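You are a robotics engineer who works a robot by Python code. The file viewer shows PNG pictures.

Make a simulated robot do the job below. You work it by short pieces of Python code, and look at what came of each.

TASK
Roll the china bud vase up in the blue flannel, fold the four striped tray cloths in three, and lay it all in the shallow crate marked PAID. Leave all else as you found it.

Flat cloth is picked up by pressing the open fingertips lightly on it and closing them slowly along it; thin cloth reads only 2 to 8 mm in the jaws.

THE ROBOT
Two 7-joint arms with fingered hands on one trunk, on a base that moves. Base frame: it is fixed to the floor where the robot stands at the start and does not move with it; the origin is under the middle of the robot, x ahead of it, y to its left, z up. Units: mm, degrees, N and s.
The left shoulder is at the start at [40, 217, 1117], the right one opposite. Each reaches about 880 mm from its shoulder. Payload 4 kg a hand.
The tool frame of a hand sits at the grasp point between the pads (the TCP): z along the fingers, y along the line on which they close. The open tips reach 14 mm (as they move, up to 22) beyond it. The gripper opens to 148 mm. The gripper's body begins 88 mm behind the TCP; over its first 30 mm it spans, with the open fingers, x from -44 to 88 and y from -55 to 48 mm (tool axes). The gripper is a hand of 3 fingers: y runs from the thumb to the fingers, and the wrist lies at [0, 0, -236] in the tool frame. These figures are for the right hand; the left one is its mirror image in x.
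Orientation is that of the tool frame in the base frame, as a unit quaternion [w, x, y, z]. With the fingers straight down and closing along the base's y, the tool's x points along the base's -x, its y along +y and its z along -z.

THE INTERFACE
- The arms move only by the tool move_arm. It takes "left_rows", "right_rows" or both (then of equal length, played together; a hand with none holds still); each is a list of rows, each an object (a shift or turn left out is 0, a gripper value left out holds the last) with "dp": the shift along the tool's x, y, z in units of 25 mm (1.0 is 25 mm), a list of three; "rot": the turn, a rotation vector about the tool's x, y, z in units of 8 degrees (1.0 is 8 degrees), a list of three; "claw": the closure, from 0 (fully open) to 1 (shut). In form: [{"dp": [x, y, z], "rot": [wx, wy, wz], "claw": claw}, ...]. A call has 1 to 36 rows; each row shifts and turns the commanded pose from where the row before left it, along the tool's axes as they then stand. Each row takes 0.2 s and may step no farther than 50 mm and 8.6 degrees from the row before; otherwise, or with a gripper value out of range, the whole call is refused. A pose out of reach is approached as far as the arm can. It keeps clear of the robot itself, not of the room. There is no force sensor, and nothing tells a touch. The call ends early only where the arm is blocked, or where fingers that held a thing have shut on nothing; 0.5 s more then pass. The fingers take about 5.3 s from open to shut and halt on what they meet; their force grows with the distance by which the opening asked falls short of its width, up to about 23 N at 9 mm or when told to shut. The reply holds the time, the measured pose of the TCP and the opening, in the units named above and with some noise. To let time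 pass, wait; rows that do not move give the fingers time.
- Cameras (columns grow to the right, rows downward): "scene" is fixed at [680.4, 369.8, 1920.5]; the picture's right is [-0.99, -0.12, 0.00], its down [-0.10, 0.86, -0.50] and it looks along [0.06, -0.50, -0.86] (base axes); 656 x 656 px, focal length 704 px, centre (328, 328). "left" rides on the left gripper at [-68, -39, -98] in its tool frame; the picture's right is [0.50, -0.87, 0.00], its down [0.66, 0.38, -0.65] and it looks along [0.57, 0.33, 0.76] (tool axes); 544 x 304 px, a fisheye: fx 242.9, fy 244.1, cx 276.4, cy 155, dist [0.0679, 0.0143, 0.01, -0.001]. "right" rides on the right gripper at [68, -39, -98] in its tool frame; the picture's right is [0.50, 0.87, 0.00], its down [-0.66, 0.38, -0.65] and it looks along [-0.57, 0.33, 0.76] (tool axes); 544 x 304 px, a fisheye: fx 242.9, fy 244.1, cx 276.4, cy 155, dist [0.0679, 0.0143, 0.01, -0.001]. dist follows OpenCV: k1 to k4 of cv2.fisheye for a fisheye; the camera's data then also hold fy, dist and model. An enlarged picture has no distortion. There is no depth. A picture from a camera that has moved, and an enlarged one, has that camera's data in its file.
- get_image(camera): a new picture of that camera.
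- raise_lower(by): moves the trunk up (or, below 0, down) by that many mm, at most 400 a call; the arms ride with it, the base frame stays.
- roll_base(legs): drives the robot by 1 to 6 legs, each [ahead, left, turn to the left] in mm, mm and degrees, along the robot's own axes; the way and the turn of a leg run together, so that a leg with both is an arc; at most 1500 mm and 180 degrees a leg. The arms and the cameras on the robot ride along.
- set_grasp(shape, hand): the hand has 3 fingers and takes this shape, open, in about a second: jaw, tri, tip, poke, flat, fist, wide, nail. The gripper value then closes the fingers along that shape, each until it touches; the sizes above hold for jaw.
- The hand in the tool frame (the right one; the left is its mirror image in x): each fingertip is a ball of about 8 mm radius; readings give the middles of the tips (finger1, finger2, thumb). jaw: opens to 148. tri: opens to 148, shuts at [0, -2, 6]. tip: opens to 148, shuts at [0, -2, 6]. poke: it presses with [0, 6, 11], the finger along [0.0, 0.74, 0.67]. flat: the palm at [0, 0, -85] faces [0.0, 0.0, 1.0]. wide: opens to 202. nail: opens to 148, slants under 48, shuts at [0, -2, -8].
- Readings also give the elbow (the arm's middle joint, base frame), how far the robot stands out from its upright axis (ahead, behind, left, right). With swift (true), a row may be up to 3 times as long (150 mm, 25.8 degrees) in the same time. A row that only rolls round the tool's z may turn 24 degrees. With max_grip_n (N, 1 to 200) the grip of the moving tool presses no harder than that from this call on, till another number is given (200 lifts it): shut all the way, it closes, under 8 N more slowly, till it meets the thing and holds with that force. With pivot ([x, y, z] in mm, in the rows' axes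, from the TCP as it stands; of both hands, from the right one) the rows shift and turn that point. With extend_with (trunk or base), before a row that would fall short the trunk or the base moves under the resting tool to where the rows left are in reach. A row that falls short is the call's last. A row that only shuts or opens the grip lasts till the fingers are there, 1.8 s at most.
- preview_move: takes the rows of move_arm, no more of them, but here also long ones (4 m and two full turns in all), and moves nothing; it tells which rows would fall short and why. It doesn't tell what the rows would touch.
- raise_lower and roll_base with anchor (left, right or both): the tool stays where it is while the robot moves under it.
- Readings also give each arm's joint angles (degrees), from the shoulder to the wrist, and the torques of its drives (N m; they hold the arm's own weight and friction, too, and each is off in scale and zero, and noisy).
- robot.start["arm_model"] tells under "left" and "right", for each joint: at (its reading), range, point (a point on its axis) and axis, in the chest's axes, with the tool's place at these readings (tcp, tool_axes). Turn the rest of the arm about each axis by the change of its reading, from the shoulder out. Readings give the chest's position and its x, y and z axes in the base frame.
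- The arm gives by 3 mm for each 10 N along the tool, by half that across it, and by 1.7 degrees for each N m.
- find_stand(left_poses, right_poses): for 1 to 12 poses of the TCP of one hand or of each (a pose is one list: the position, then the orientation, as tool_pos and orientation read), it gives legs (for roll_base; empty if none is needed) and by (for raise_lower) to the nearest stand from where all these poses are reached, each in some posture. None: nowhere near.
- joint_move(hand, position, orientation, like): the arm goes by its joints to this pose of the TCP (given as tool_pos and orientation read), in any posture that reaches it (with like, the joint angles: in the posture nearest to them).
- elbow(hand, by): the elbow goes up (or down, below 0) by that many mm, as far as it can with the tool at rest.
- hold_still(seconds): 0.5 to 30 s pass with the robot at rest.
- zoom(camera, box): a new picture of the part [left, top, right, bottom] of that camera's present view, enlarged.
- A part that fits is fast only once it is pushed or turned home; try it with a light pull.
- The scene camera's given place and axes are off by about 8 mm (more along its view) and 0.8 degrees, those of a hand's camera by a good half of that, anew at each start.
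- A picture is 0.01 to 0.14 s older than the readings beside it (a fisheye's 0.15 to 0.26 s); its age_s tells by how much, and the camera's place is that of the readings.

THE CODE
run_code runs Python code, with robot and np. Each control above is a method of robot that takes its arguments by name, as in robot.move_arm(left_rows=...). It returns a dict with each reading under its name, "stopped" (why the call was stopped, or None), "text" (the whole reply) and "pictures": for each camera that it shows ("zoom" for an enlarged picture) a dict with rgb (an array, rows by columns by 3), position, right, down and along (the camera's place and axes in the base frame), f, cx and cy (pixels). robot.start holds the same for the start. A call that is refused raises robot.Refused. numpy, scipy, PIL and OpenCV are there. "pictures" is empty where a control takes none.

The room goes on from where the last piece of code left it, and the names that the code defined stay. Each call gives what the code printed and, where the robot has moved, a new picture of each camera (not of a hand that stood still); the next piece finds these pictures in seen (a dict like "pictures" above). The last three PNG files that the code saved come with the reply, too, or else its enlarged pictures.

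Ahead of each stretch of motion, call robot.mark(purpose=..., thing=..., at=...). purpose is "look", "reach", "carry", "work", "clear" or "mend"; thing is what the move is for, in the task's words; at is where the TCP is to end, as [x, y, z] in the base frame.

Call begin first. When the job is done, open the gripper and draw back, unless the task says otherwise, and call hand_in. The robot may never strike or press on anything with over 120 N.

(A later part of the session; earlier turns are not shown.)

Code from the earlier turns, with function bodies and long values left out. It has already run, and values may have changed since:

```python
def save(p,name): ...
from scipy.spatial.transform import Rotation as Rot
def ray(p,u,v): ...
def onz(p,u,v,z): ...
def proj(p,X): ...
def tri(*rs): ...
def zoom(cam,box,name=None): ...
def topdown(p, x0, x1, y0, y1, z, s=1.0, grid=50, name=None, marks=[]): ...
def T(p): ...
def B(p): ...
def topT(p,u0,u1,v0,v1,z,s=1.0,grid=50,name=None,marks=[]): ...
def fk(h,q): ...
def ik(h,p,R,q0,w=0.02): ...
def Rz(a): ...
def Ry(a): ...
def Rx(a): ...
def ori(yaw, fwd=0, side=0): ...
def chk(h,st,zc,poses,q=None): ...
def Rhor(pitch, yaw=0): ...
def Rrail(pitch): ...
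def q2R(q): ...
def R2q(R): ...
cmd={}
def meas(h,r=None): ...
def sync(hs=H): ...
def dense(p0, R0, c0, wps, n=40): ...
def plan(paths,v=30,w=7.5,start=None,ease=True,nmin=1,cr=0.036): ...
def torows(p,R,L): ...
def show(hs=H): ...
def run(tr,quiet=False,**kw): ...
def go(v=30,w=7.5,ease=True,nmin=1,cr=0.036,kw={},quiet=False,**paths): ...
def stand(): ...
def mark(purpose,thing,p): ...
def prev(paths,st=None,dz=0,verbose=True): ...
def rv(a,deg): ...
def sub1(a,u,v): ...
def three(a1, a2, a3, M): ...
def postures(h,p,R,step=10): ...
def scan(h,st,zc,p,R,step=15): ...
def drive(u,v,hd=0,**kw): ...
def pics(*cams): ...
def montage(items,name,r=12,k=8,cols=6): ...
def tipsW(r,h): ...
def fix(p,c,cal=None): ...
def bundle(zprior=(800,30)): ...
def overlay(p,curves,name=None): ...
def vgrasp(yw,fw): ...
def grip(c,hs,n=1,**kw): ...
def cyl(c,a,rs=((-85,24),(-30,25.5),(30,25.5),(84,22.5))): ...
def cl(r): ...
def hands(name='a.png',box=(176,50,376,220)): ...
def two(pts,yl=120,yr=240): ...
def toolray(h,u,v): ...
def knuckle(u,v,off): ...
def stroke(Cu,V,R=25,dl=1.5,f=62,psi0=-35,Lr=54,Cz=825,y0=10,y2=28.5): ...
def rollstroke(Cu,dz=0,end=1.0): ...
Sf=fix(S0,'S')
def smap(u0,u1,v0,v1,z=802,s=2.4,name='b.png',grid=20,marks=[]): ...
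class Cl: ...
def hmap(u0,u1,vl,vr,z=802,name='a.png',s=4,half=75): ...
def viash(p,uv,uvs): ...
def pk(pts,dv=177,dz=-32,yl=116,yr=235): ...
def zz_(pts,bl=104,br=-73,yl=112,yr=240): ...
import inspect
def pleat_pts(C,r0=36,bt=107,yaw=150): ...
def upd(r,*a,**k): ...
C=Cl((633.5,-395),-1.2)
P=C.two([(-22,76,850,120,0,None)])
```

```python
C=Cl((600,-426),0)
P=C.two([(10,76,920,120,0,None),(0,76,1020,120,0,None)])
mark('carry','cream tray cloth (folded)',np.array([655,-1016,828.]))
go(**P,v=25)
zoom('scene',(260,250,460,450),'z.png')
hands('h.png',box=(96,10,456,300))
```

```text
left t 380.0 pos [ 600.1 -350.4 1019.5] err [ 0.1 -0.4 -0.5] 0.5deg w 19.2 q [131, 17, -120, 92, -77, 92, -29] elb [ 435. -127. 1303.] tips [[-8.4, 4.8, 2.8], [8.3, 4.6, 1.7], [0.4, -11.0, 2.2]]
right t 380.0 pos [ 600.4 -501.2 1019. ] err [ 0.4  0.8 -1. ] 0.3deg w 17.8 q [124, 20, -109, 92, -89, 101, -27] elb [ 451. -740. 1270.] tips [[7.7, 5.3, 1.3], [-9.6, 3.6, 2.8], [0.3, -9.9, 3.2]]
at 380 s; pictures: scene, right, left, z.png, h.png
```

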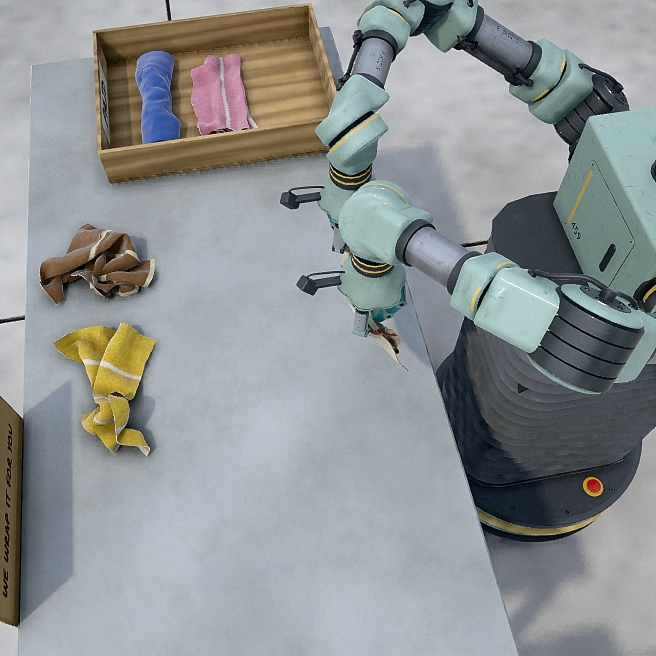

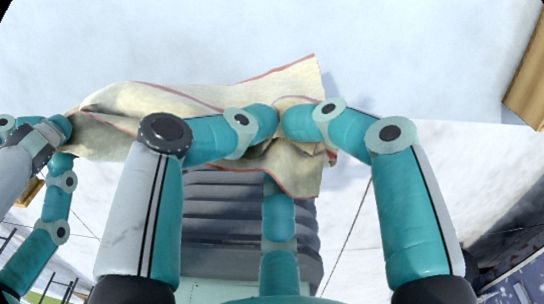

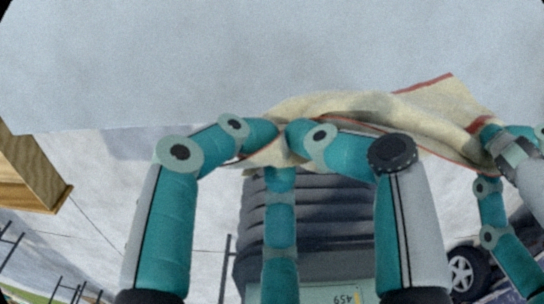

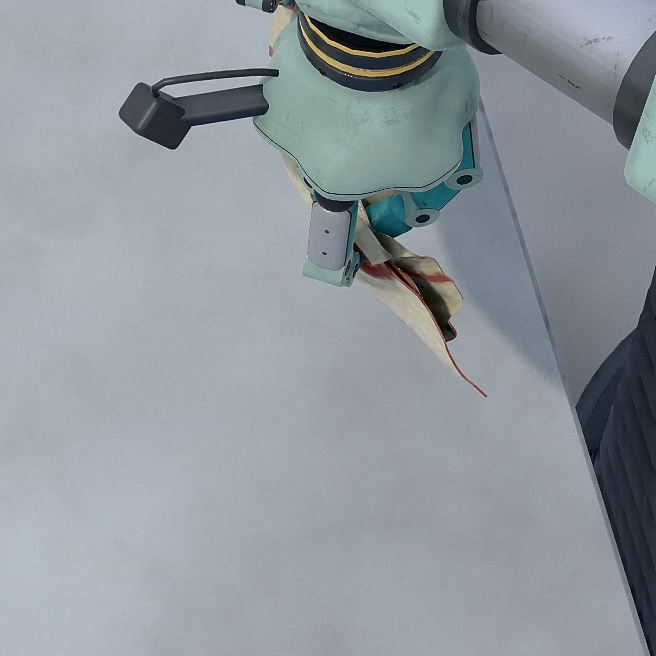

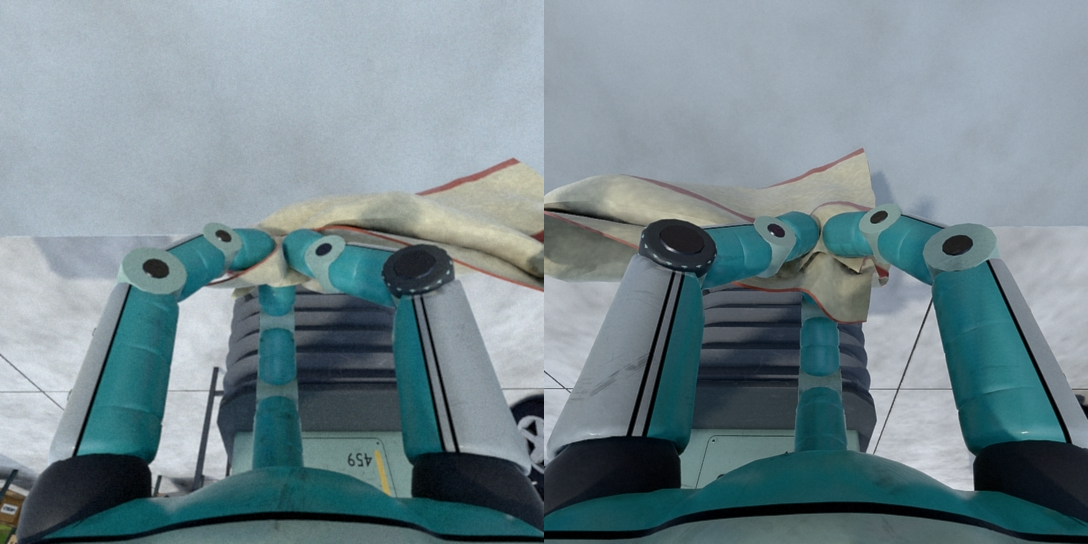

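```python
pl=fix(seen['left'],'L'); pr=fix(seen['right'],'R')
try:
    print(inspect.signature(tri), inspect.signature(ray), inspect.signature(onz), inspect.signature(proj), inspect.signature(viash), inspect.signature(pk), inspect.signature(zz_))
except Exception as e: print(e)
```

```text
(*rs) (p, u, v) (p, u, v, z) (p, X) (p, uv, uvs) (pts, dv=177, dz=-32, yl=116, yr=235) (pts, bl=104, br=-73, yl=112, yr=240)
at 380 s; pictures: none, as the robot has not moved
```

```python
x=tri(ray(pl,451,73),ray(pr,313,53)); print(x)
try:
    print(T(x[0]) if isinstance(x,tuple) else T(x))
except Exception as e: print(e)
o,d=ray(Sf,260+486*200/656,250+396*200/656)
for zz in (890,910,930): print(T(onz(Sf,260+486*200/656,250+396*200/656,zz)))
```

```text
(array([ 732.4, -335.8,  903.1]), [np.float64(0.5132262248203561), np.float64(0.5132262248201557)])
[ 605.  -532.1  903.1]
[ 534.8 -315.4  890. ]
[ 539.  -306.1  910. ]
[ 543.1 -296.7  930. ]
at 380 s; pictures: none, as the robot has not moved
```

```python
drive(118,-1096)
sync()
C=Cl((600,-1095),0)
P=C.two([(-8,76,955,120,-18,None),(-8,76,932,120,-22,None),(18,76,910,120,-22,None)])
t=prev(P)
if 'every' in t:
    go(**P,v=[22,14,12])
    zoom('scene',(200,0,380,180),'z.png')
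    hands('h.png',box=(96,10,456,300))
```

```text
stand [  107.9 -1095.8    -0.4] [590.0, 280.0, 380.0, 380.0]
every row is in reach
left t 386.9 pos [  617.8 -1020.5   909.7] err [-0.2 -1.5 -0.3] 0.4deg w 19.2 q [113, 10, -126, 70, -74, 105, -49] elb [ 497. -840. 1205.] tips [[-8.4, 4.8, 2.8], [7.5, 4.4, 1.6], [0.4, -11.0, 2.2]]
right t 386.9 pos [  618.1 -1172.2   909.9] err [ 0.1 -1.2 -0.1] 0.1deg w 17.1 q [109, 12, -117, 69, -84, 111, -48] elb [  503. -1363.  1183.] tips [[7.7, 5.3, 1.3], [-9.6, 3.6, 2.8], [0.3, -9.9, 3.2]]
at 387 s; pictures: scene, right, left, z.png, h.png
```

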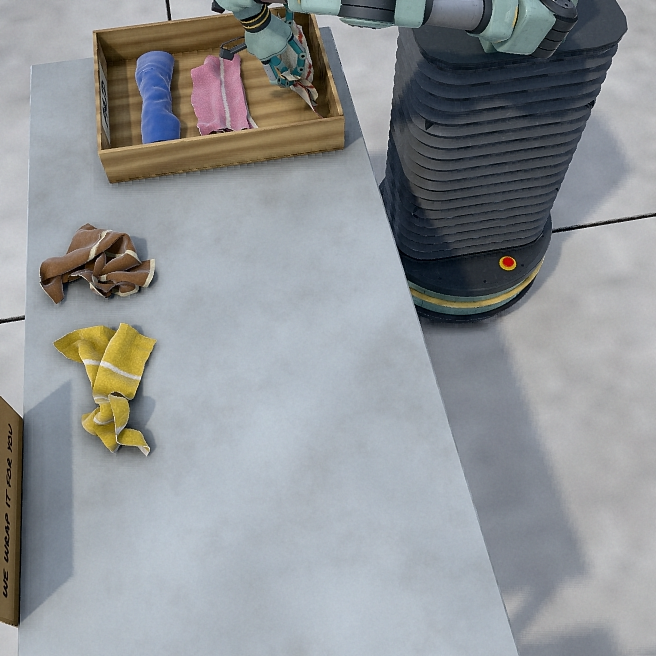

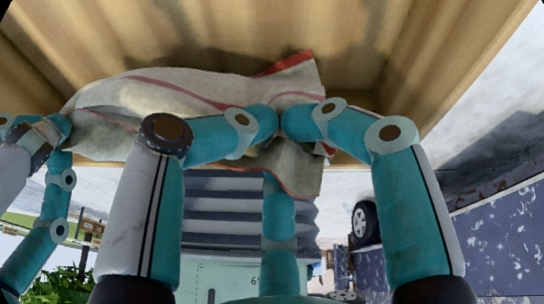

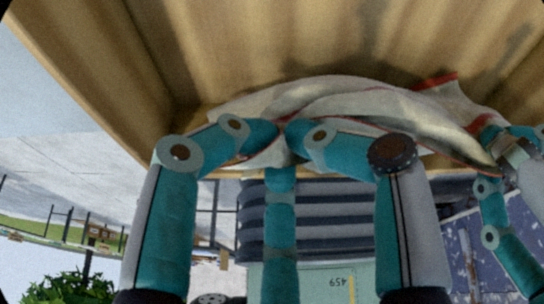

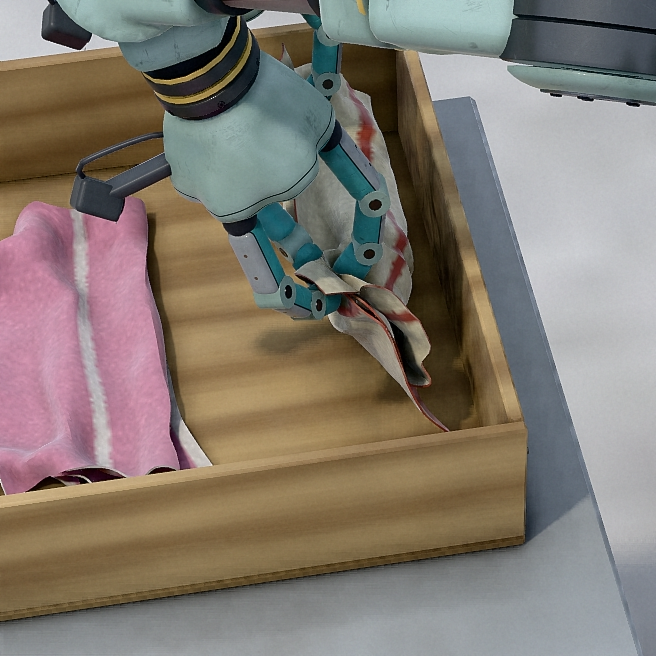

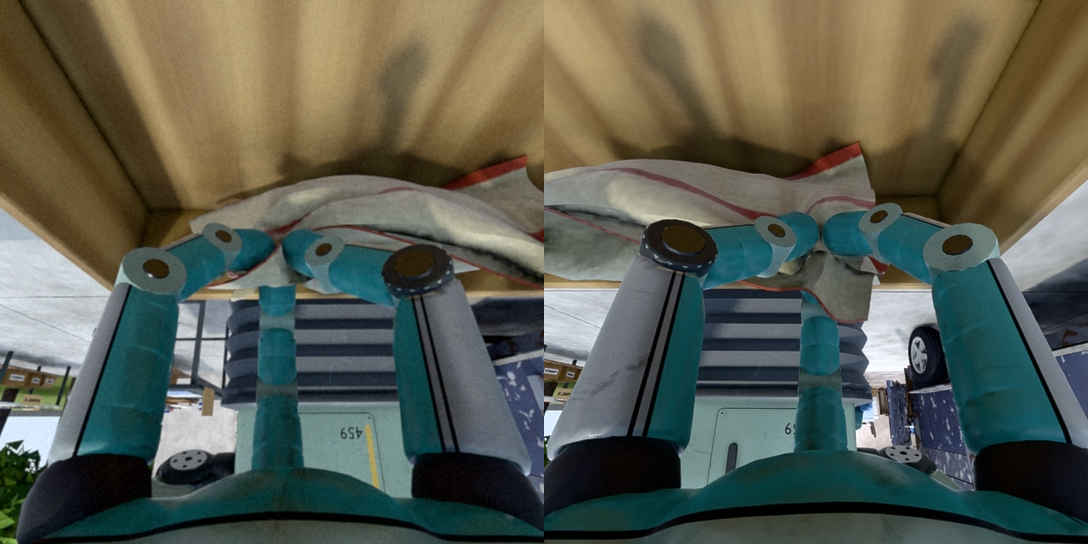

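```python
P=C.two([(48,76,908,120,-22,None),(66,76,880,120,-16,None)])
go(**P,v=[12,10])
hands('h.png',box=(96,10,456,300))
zoom('scene',(200,0,380,180),'z.png')
```

```text
left t 389.9 pos [  665.4 -1020.2   880.4] err [-0.6 -1.2  0.4] 0.3deg w 19.2 q [108, 8, -124, 61, -80, 103, -52] elb [ 508. -854. 1174.] tips [[-8.4, 4.8, 2.8], [7.5, 4.4, 1.6], [0.4, -11.0, 2.2]]
right t 389.9 pos [  665.3 -1172.1   880.2] err [-0.7 -1.1  0.2] 0.1deg w 17.1 q [105, 9, -118, 60, -87, 107, -51] elb [  510. -1344.  1162.] tips [[7.7, 5.3, 1.3], [-9.6, 3.6, 2.8], [0.3, -9.9, 3.2]]
at 390 s; pictures: scene, right, left, h.png, z.png
```

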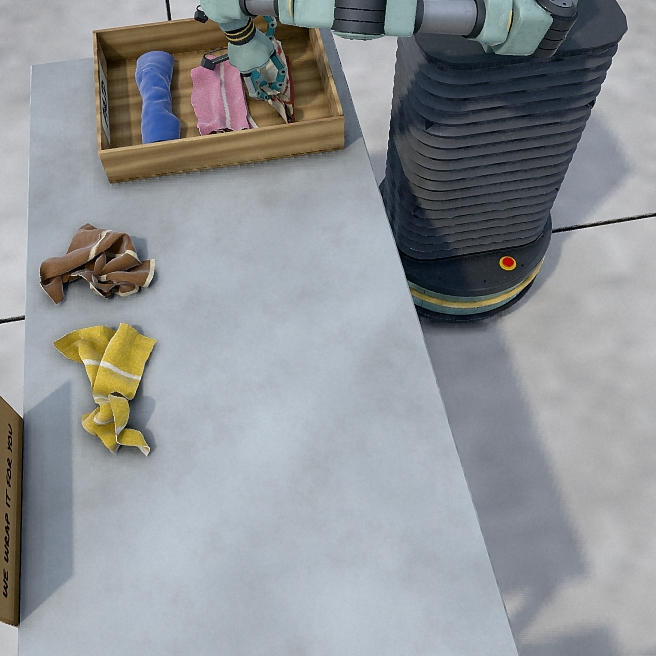

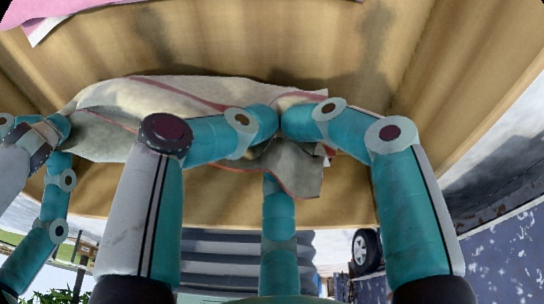

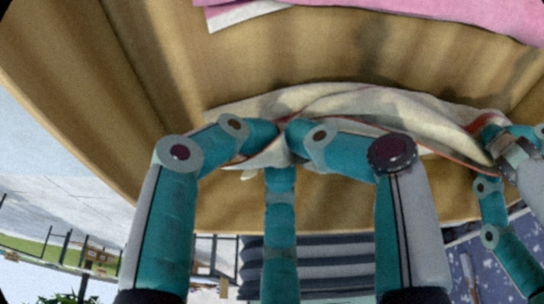

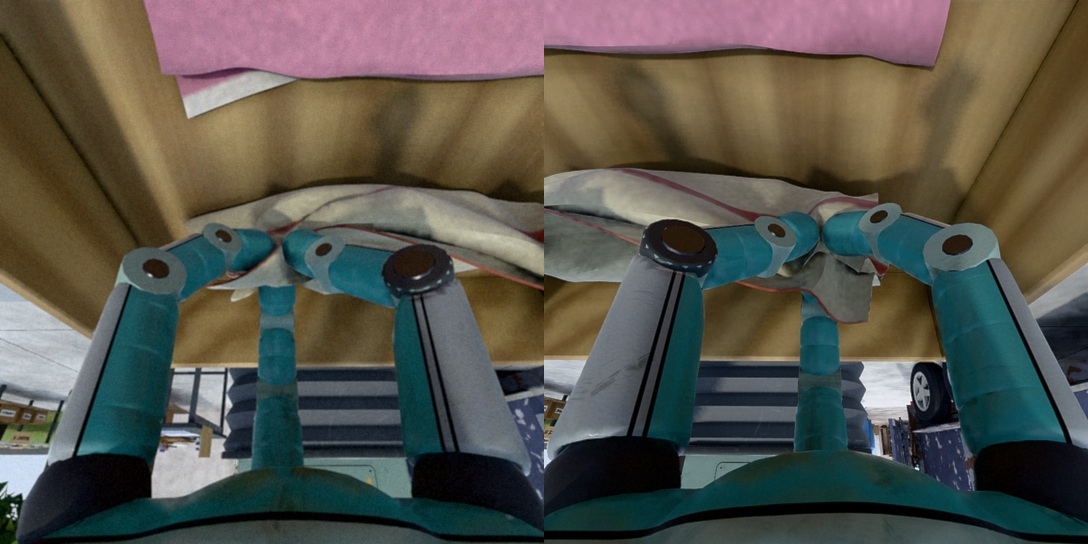

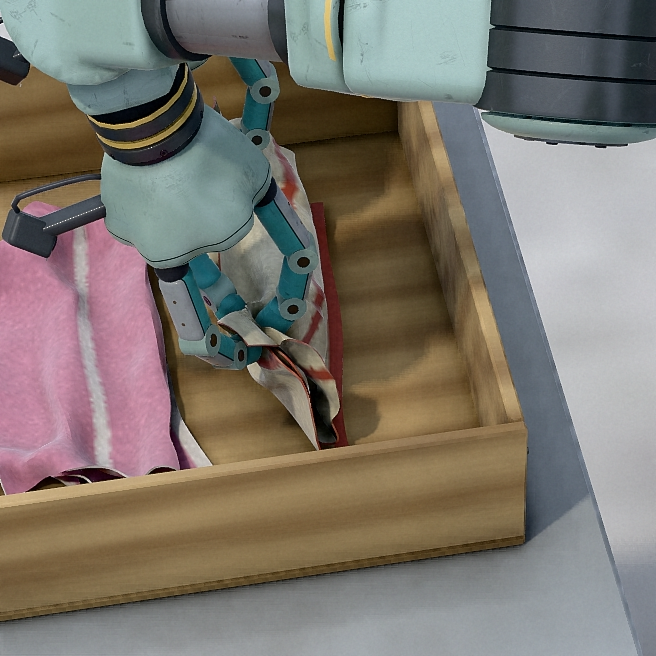

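```python
P=C.two([(76,76,852,120,-10,None),(80,76,832,120,-4,None)])
go(**P,v=8)
hands('h.png',box=(96,10,456,300))
zoom('scene',(200,0,380,180),'z.png')
```

```text
left t 392.3 pos [  679.5 -1019.7   832.5] err [-0.5 -0.7  0.5] 0.3deg w 18.9 q [106, 12, -122, 74, -87, 84, -33] elb [ 509. -826. 1162.] tips [[-8.4, 4.8, 2.8], [7.5, 4.4, 1.6], [0.4, -11.0, 2.2]]
right t 392.3 pos [  679.1 -1171.5   832.1] err [-0.9 -0.5  0.1] 0.1deg w 17.1 q [102, 14, -116, 74, -94, 89, -33] elb [  510. -1372.  1145.] tips [[8.0, 5.2, 2.7], [-9.6, 3.6, 2.8], [0.3, -9.9, 3.2]]
at 392 s; pictures: scene, right, left, h.png, z.png
```

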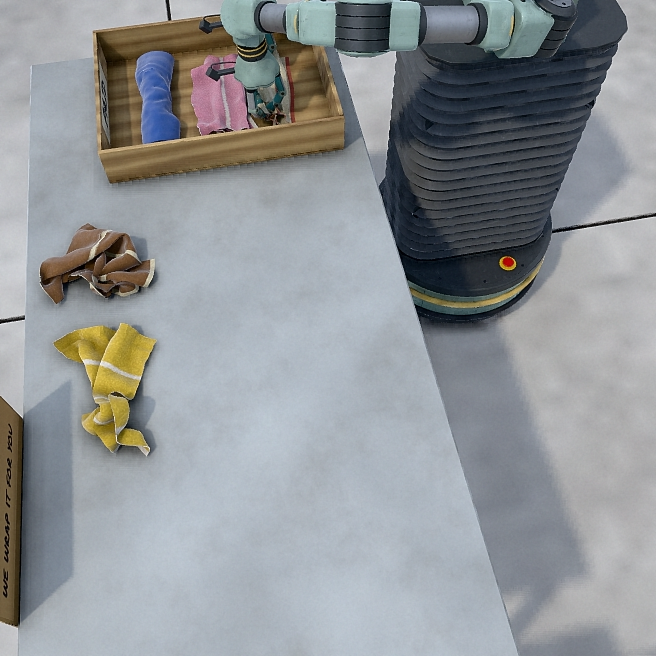

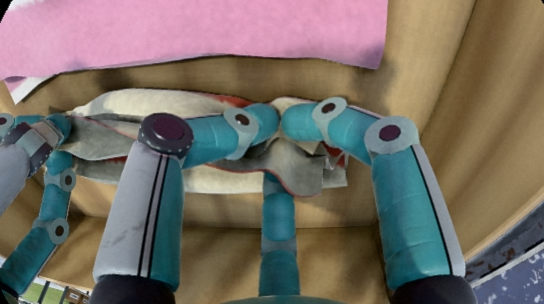

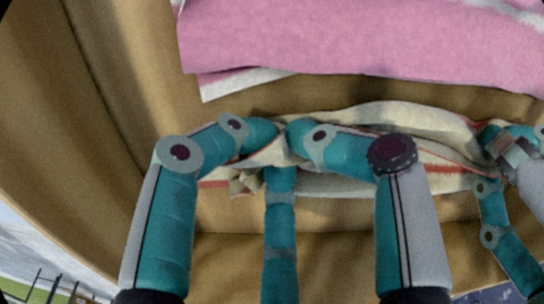

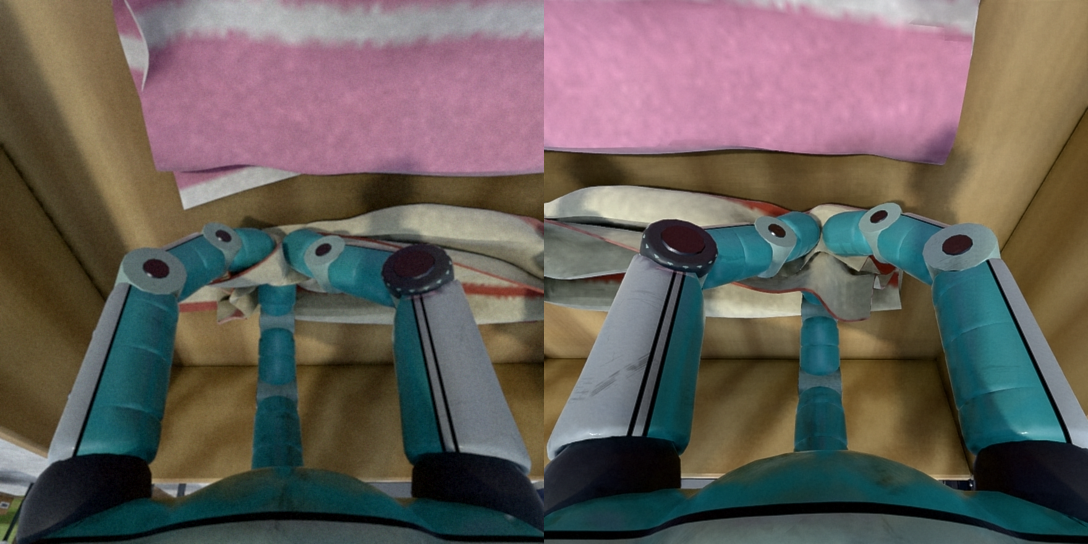

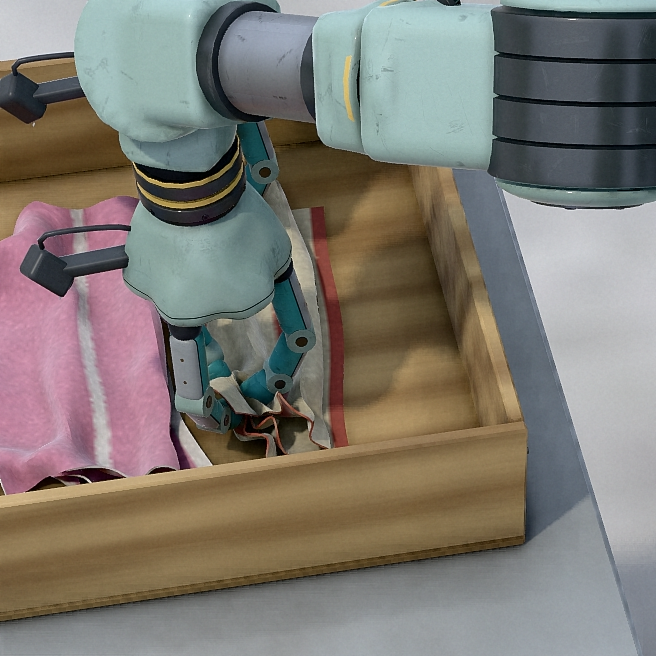

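```python
mark('clear','cream tray cloth (folded)',C.p(140,92,850))
P=C.two([(91,77,829,120,8,None)])
go(**P,v=6)
P=C.two([(93,78,830,120,12,13),(108,90,839,120,20,30)])
go(**P,cr=0.05,v=7,ease=False)
hands('h.png',box=(96,10,456,300))
zoom('scene',(200,0,380,180),'z.png')
```

```text
left t 394.6 pos [  691.3 -1018.6   828.7] err [ 0.3 -0.6 -0.3] 0.5deg w 18.9 q [108, 15, -123, 85, -96, 72, -16] elb [ 503. -809. 1172.] tips [[-8.4, 4.8, 2.8], [7.5, 4.4, 1.6], [0.4, -11.0, 2.2]]
right t 394.6 pos [  691.1 -1173.1   829.1] err [ 0.1 -1.1  0.1] 0.2deg w 17.1 q [104, 17, -116, 85, -104, 78, -17] elb [  504. -1395.  1152.] tips [[8.0, 5.2, 2.7], [-9.6, 3.6, 2.8], [0.3, -9.9, 3.2]]
left t 396.3 pos [  708.  -1006.1   838.6] err [-0.  -1.1 -0.4] 0.3deg w 43.8 q [111, 18, -126, 95, -110, 63, 0] elb [ 494. -792. 1190.] tips [[-25.7, 15.1, 6.2], [26.1, 14.9, 6.3], [-0.5, -29.8, 5.7]]
right t 396.3 pos [  707.2 -1185.7   838.9] err [-0.8 -0.7 -0.1] 0.2deg w 43.4 q [106, 20, -117, 95, -117, 72, -3] elb [  496. -1416.  1162.] tips [[26.2, 14.9, 6.2], [-25.3, 15.1, 6.3], [0.5, -29.1, 5.6]]
at 396 s; pictures: scene, right, left, h.png, z.png
```

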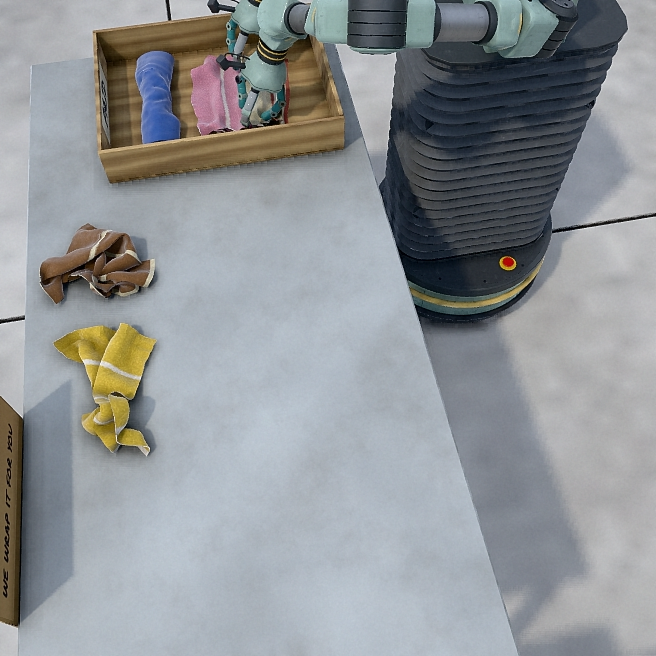

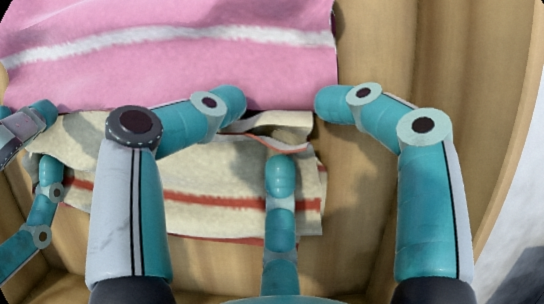

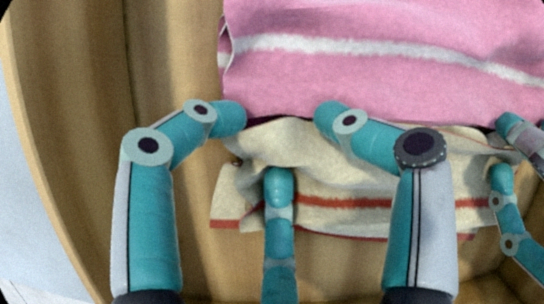

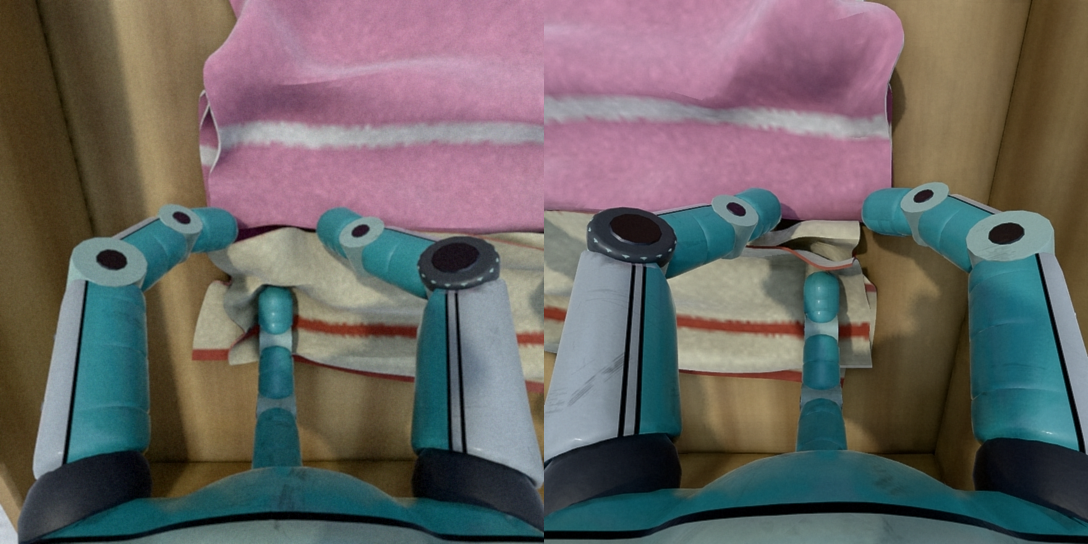

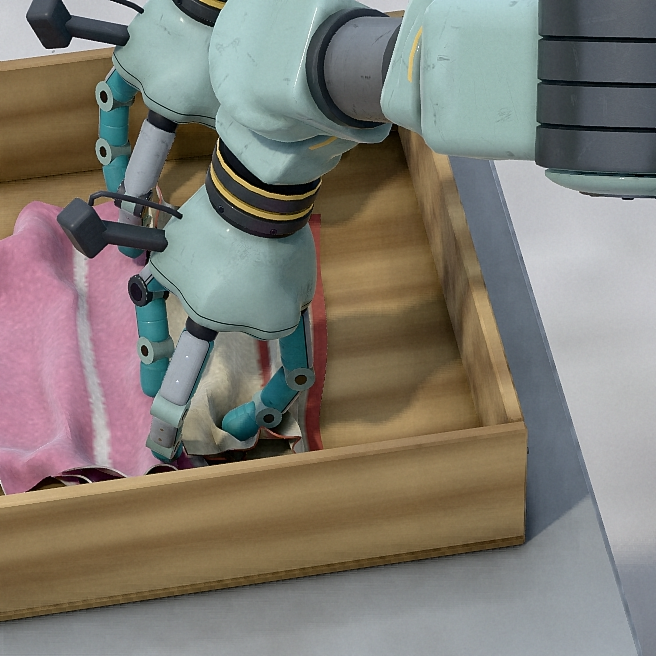

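```python
mark('work','cream tray cloth (smooth flat)',C.p(40,90,832))
P=C.two([(100,90,852,120,20,30),(76,88,850,120,20,30),(70,88,832.5,120,20,30)])
go(**P,v=10)
hmap(570,730,-1000,-1190,z=812,name='a.png',s=3,half=80)
```

```text
left t 398.4 pos [  669.5 -1007.4   833.3] err [-0.5 -0.4  0.8] 0.2deg w 44.1 q [112, 19, -127, 104, -115, 64, 10] elb [ 489. -785. 1197.] tips [[-25.7, 15.1, 6.2], [25.0, 13.3, 5.0], [-0.5, -29.8, 5.7]]
right t 398.4 pos [  669.4 -1184.    833. ] err [-0.6 -1.   0.5] 0.2deg w 43.4 q [107, 22, -119, 104, -121, 73, 5] elb [  493. -1424.  1168.] tips [[26.2, 14.9, 6.2], [-24.7, 15.3, 4.6], [0.5, -29.1, 5.6]]
at 398 s; pictures: scene, right, left, a.png
```

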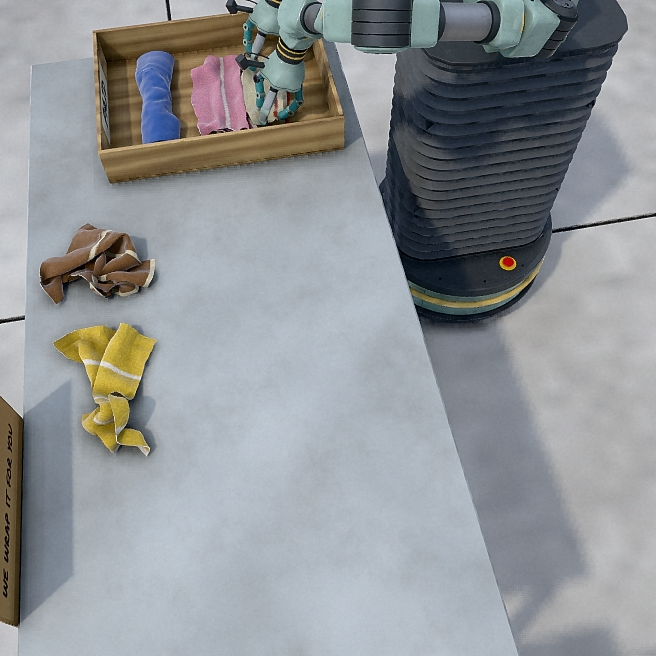

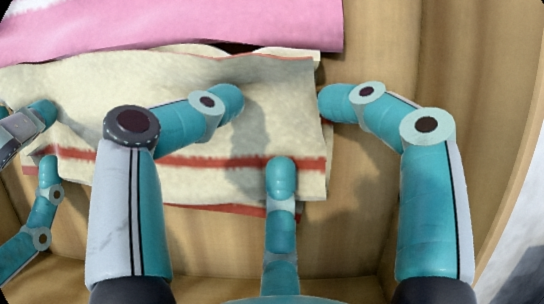

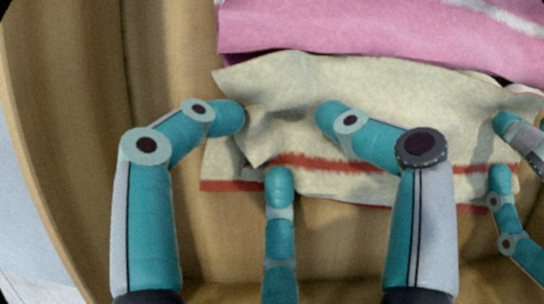

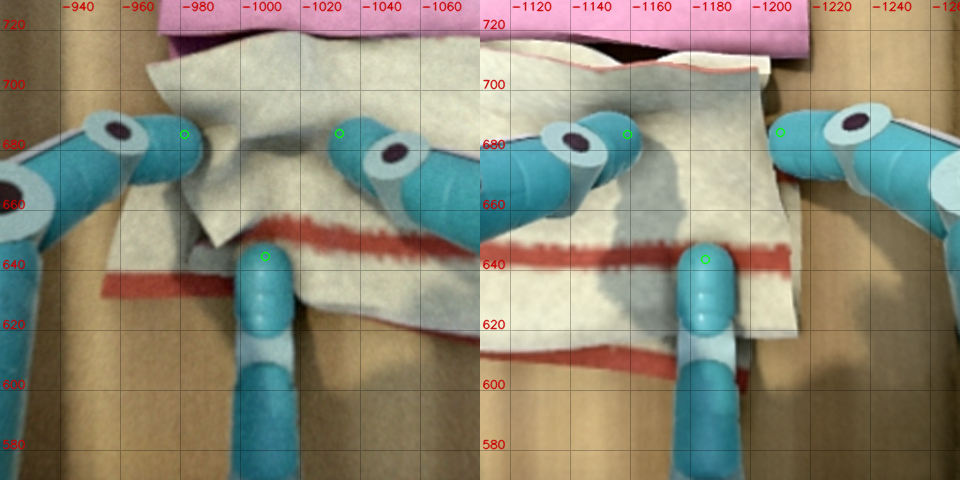

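```python
L=cmd['left'];Rr=cmd['right']
go(left=[(L[0]+[-3,0,-1.5],None,None),(L[0]+[-34,3,-1.5],None,None)],right=[(Rr[0]+[-2,0,-1.5],None,None),(Rr[0]+[-18,0,-1.5],None,None)],v=6)
mark('clear','cream tray cloth',C.p(70,90,945))
P=C.two([(46,90,860,120,20,30),(70,92,945,120,10,30)])
go(**P,v=[12,28])
hmap(560,730,-1040,-1150,z=812,name='a.png',s=2.5,half=110)
zoom('scene',(200,20,340,160),'z.png')
```

```text
left t 400.7 pos [  636.8 -1004.2   833.7] err [ 0.8 -0.2  2.7] 0.2deg w 44.1 q [114, 20, -127, 112, -119, 66, 16] elb [ 484. -776. 1204.] tips [[-25.7, 15.1, 6.2], [24.9, 14.9, 5.8], [-0.5, -29.8, 5.7]]
right t 400.7 pos [  652.3 -1183.6   833.1] err [ 0.3 -0.6  2.1] 0.2deg w 43.4 q [108, 22, -119, 108, -123, 74, 8] elb [  490. -1428.  1171.] tips [[26.2, 14.9, 6.2], [-25.1, 14.9, 6.6], [0.5, -29.1, 5.6]]
left t 402.9 pos [  669.8 -1004.    944.5] err [-0.2 -1.  -0.5] 0.3deg w 43.8 q [121, 19, -121, 92, -92, 80, -20] elb [ 465. -784. 1250.] tips [[-25.7, 15.1, 6.2], [24.9, 14.9, 5.8], [-0.5, -29.8, 5.7]]
right t 402.9 pos [  669.5 -1188.3   945.3] err [-0.5 -1.3  0.3] 0.2deg w 44.1 q [117, 21, -114, 92, -99, 86, -20] elb [  471. -1419.  1229.] tips [[26.2, 14.9, 6.2], [-27.1, 15.3, 6.5], [0.5, -29.1, 5.6]]
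at 403 s; pictures: scene, right, left, a.png, z.png
```

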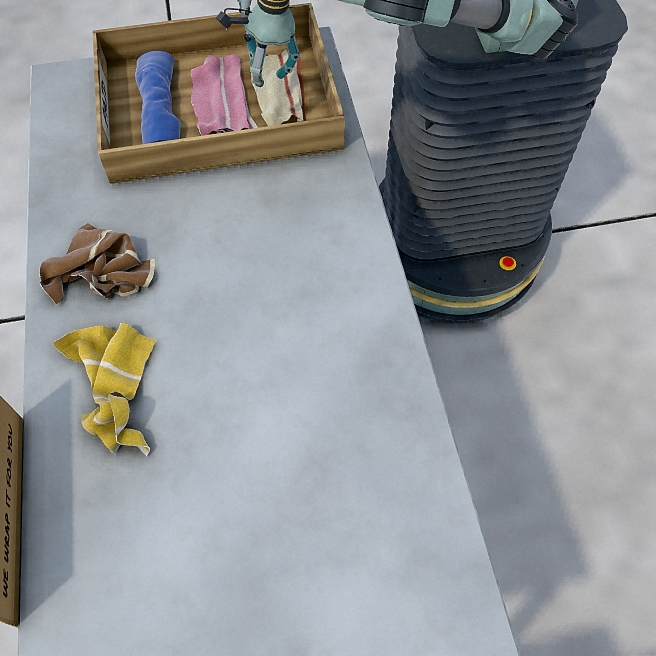

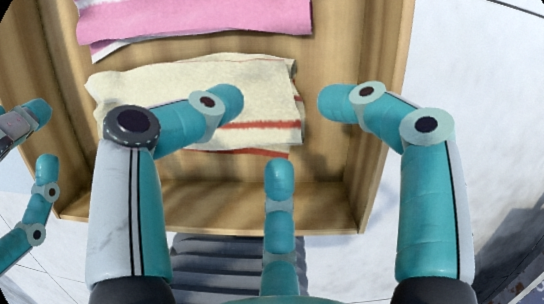

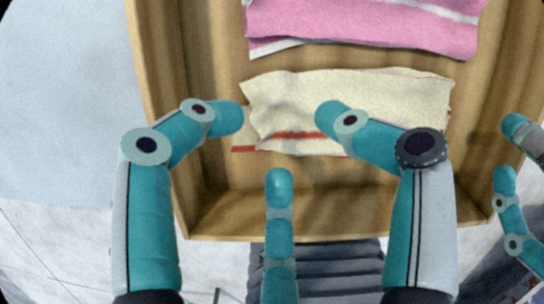

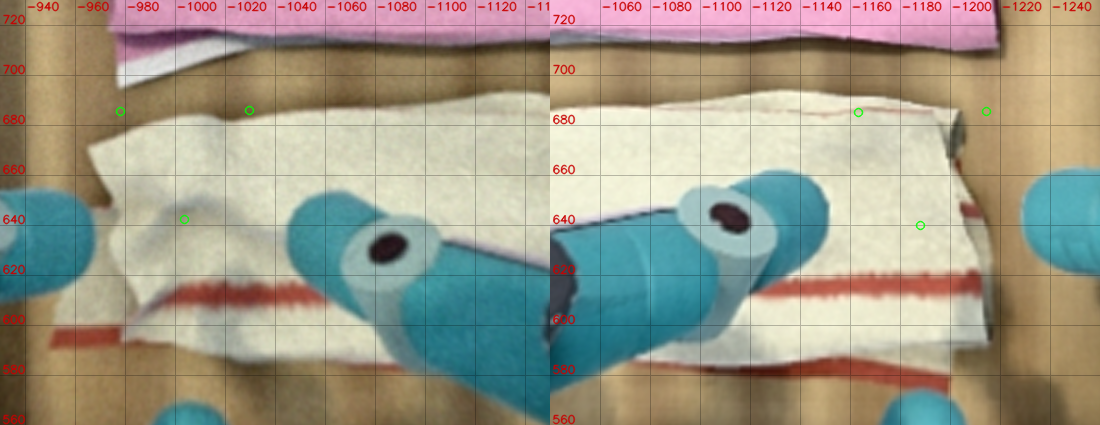

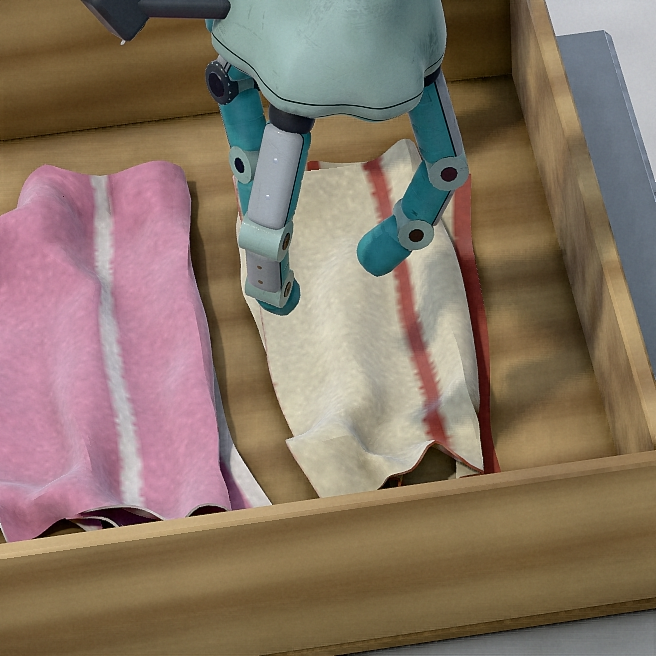

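```python
zoom('scene',(45,312,175,462),'z.png')
zoom('scene',(35,205,165,315),'y.png')
smap(920,1190,-580,-260,803,3.2,'m.png')
```

```text
at 403 s; pictures: z.png, y.png, m.png
```

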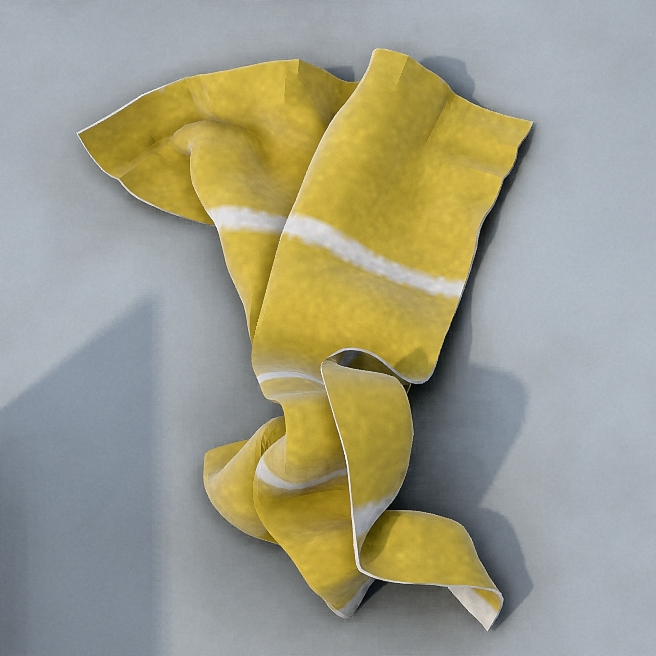

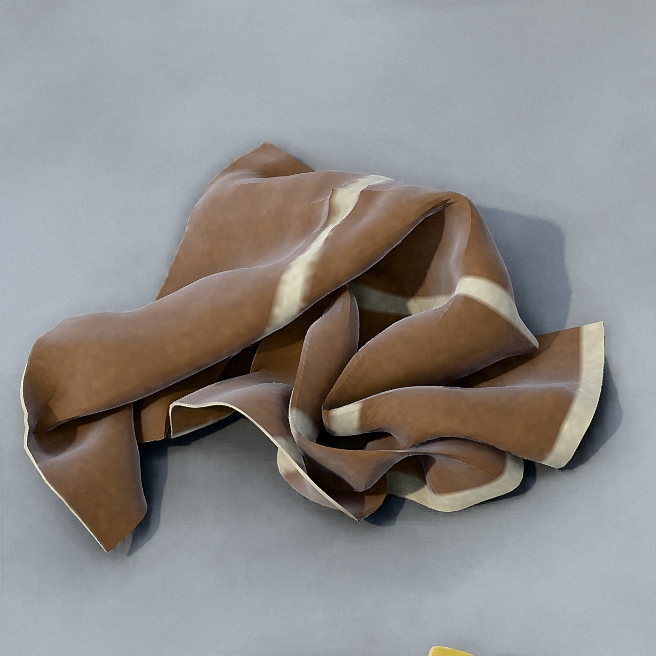

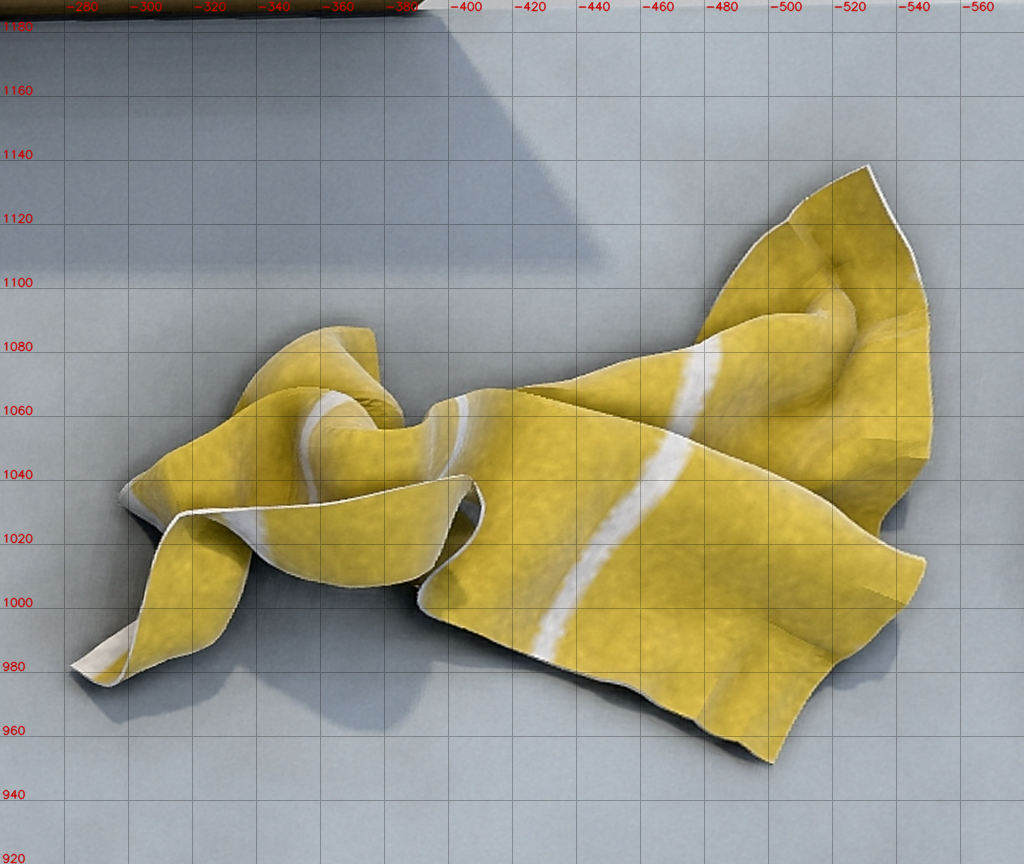

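```python
def RZ(a): return Rot.from_euler('z',a,degrees=True).as_matrix()
def tipsloc(r):  # finger1, finger2, thumb in tool frame (symmetric)
    return np.array([[r*0.866,r*0.5,6],[-r*0.866,r*0.5,6],[0,-r,6]])
def twotip(P,hd,tilt,r,press,yaw=180,z0=801.7):
    R=RZ(hd)@ori(yaw,tilt)
    W=tipsloc(r)@R.T
    o=np.argsort(W[:,2])[:2]
    m=W[o].mean(0)
    return np.array([P[0],P[1],z0+8-press])-m,R,cl(r)
PA=(985,-493)
for tilt in (35,42):
  for st in [(200,-470),(200,-440)]:
    a=twotip(PA,15,tilt,30,-30); b=twotip(PA,15,tilt,30,4); c=twotip(PA,15,tilt,8,3)
    print(tilt,st,b[0])
    t=prev({'right':[a,b,c]},st=st)
```

```text
35 (200, -470) [ 993.5 -490.7  819.2]
every row is in reach
35 (200, -440) [ 993.5 -490.7  819.2]
every row is in reach
42 (200, -470) [ 991.9 -491.2  820.2]
every row is in reach
42 (200, -440) [ 991.9 -491.2  820.2]
every row is in reach
at 403 s; pictures: scene
```

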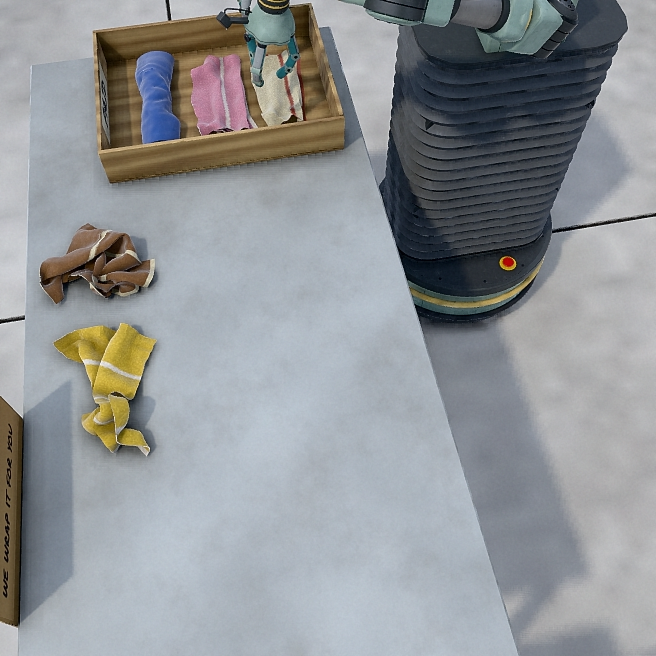

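```python
for tilt in (20,25,30):
  for st in [(200,-470),(195,-440)]:
    a=twotip(PA,15,tilt,30,-30); b=twotip(PA,15,tilt,30,4); c=twotip(PA,15,tilt,8,3)
    print(tilt,st,end=' ')
    t=prev({'right':[a,b,c]},st=st,verbose=False); print(t[:160].replace('\n',' | '))
```

```text
20 (200, -470) right hand would fall short: row 1, 2, 3 (row 1: the arm is stretched; short by 59.0 mm and 11.0 degrees; no clear posture reaches the last pose from here; it d
20 (195, -440) right hand would fall short: row 1, 2, 3 (row 1: the arm is stretched; short by 56.0 mm and 10.0 degrees; no clear posture reaches the last pose from here; it d
25 (200, -470) right hand would fall short: row 1, 2, 3 (row 1: the arm is stretched; short by 36.0 mm and 7.0 degrees; no clear posture reaches the last pose from here; it do
25 (195, -440) right hand would fall short: row 1, 2, 3 (row 1: the arm is stretched; short by 33.0 mm and 6.0 degrees; no clear posture reaches the last pose from here; it do
30 (200, -470) right hand would fall short: row 1, 2 (row 1: the arm is stretched; short by 9.0 mm and 2.0 degrees; another posture of the arm reaches the last pose; with exte
30 (195, -440) right hand would fall short: row 1, 2 (row 1: the arm is stretched; short by 6.0 mm and 1.0 degrees; another posture of the arm reaches the last pose; with exte
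at 403 s; pictures: scene
```

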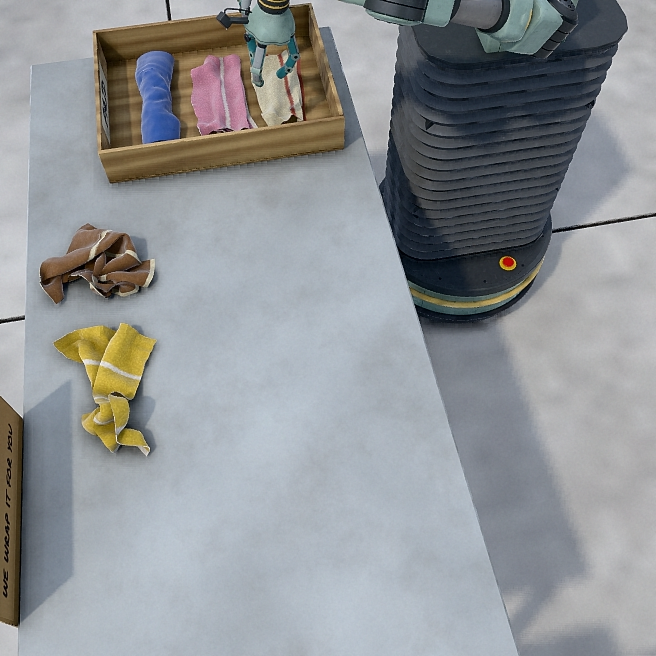

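```python
a=twotip(PA,15,36,30,-28)
mark('reach','yellow tray cloth (near hem corner)',twotip(PA,15,36,30,4)[0])
drive(198,-460)
sync()
go(right=[a],left=[(np.array([770,-290,930.]),ori(110,4),cl(30))],v=30)
hmap(920,1080,-400,-500,z=803,name='a.png',s=3.2,half=80)
```

```text
stand [ 205.6 -459.5   -0.4] [640.0, 280.0, 390.0, 400.0]
right t 410.6 pos [ 993.  -489.6  851.3] err [-0.3  1.2 -0.1] 0.2deg w 44.1 q [91, 2, -104, 38, -109, 57, 12] elb [ 610. -660. 1078.] tips [[26.2, 14.9, 6.2], [-27.1, 15.3, 6.5], [0.5, -29.1, 5.6]]
left t 410.6 pos [ 769.8 -288.3  929.7] err [-0.2  1.7 -0.3] 0.3deg w 43.8 q [120, 26, -124, 87, -89, 84, -45] elb [ 548. -103. 1232.] tips [[-25.7, 15.1, 6.2], [24.9, 14.9, 5.8], [-0.5, -29.8, 5.7]]
at 411 s; pictures: scene, right, left, a.png
```

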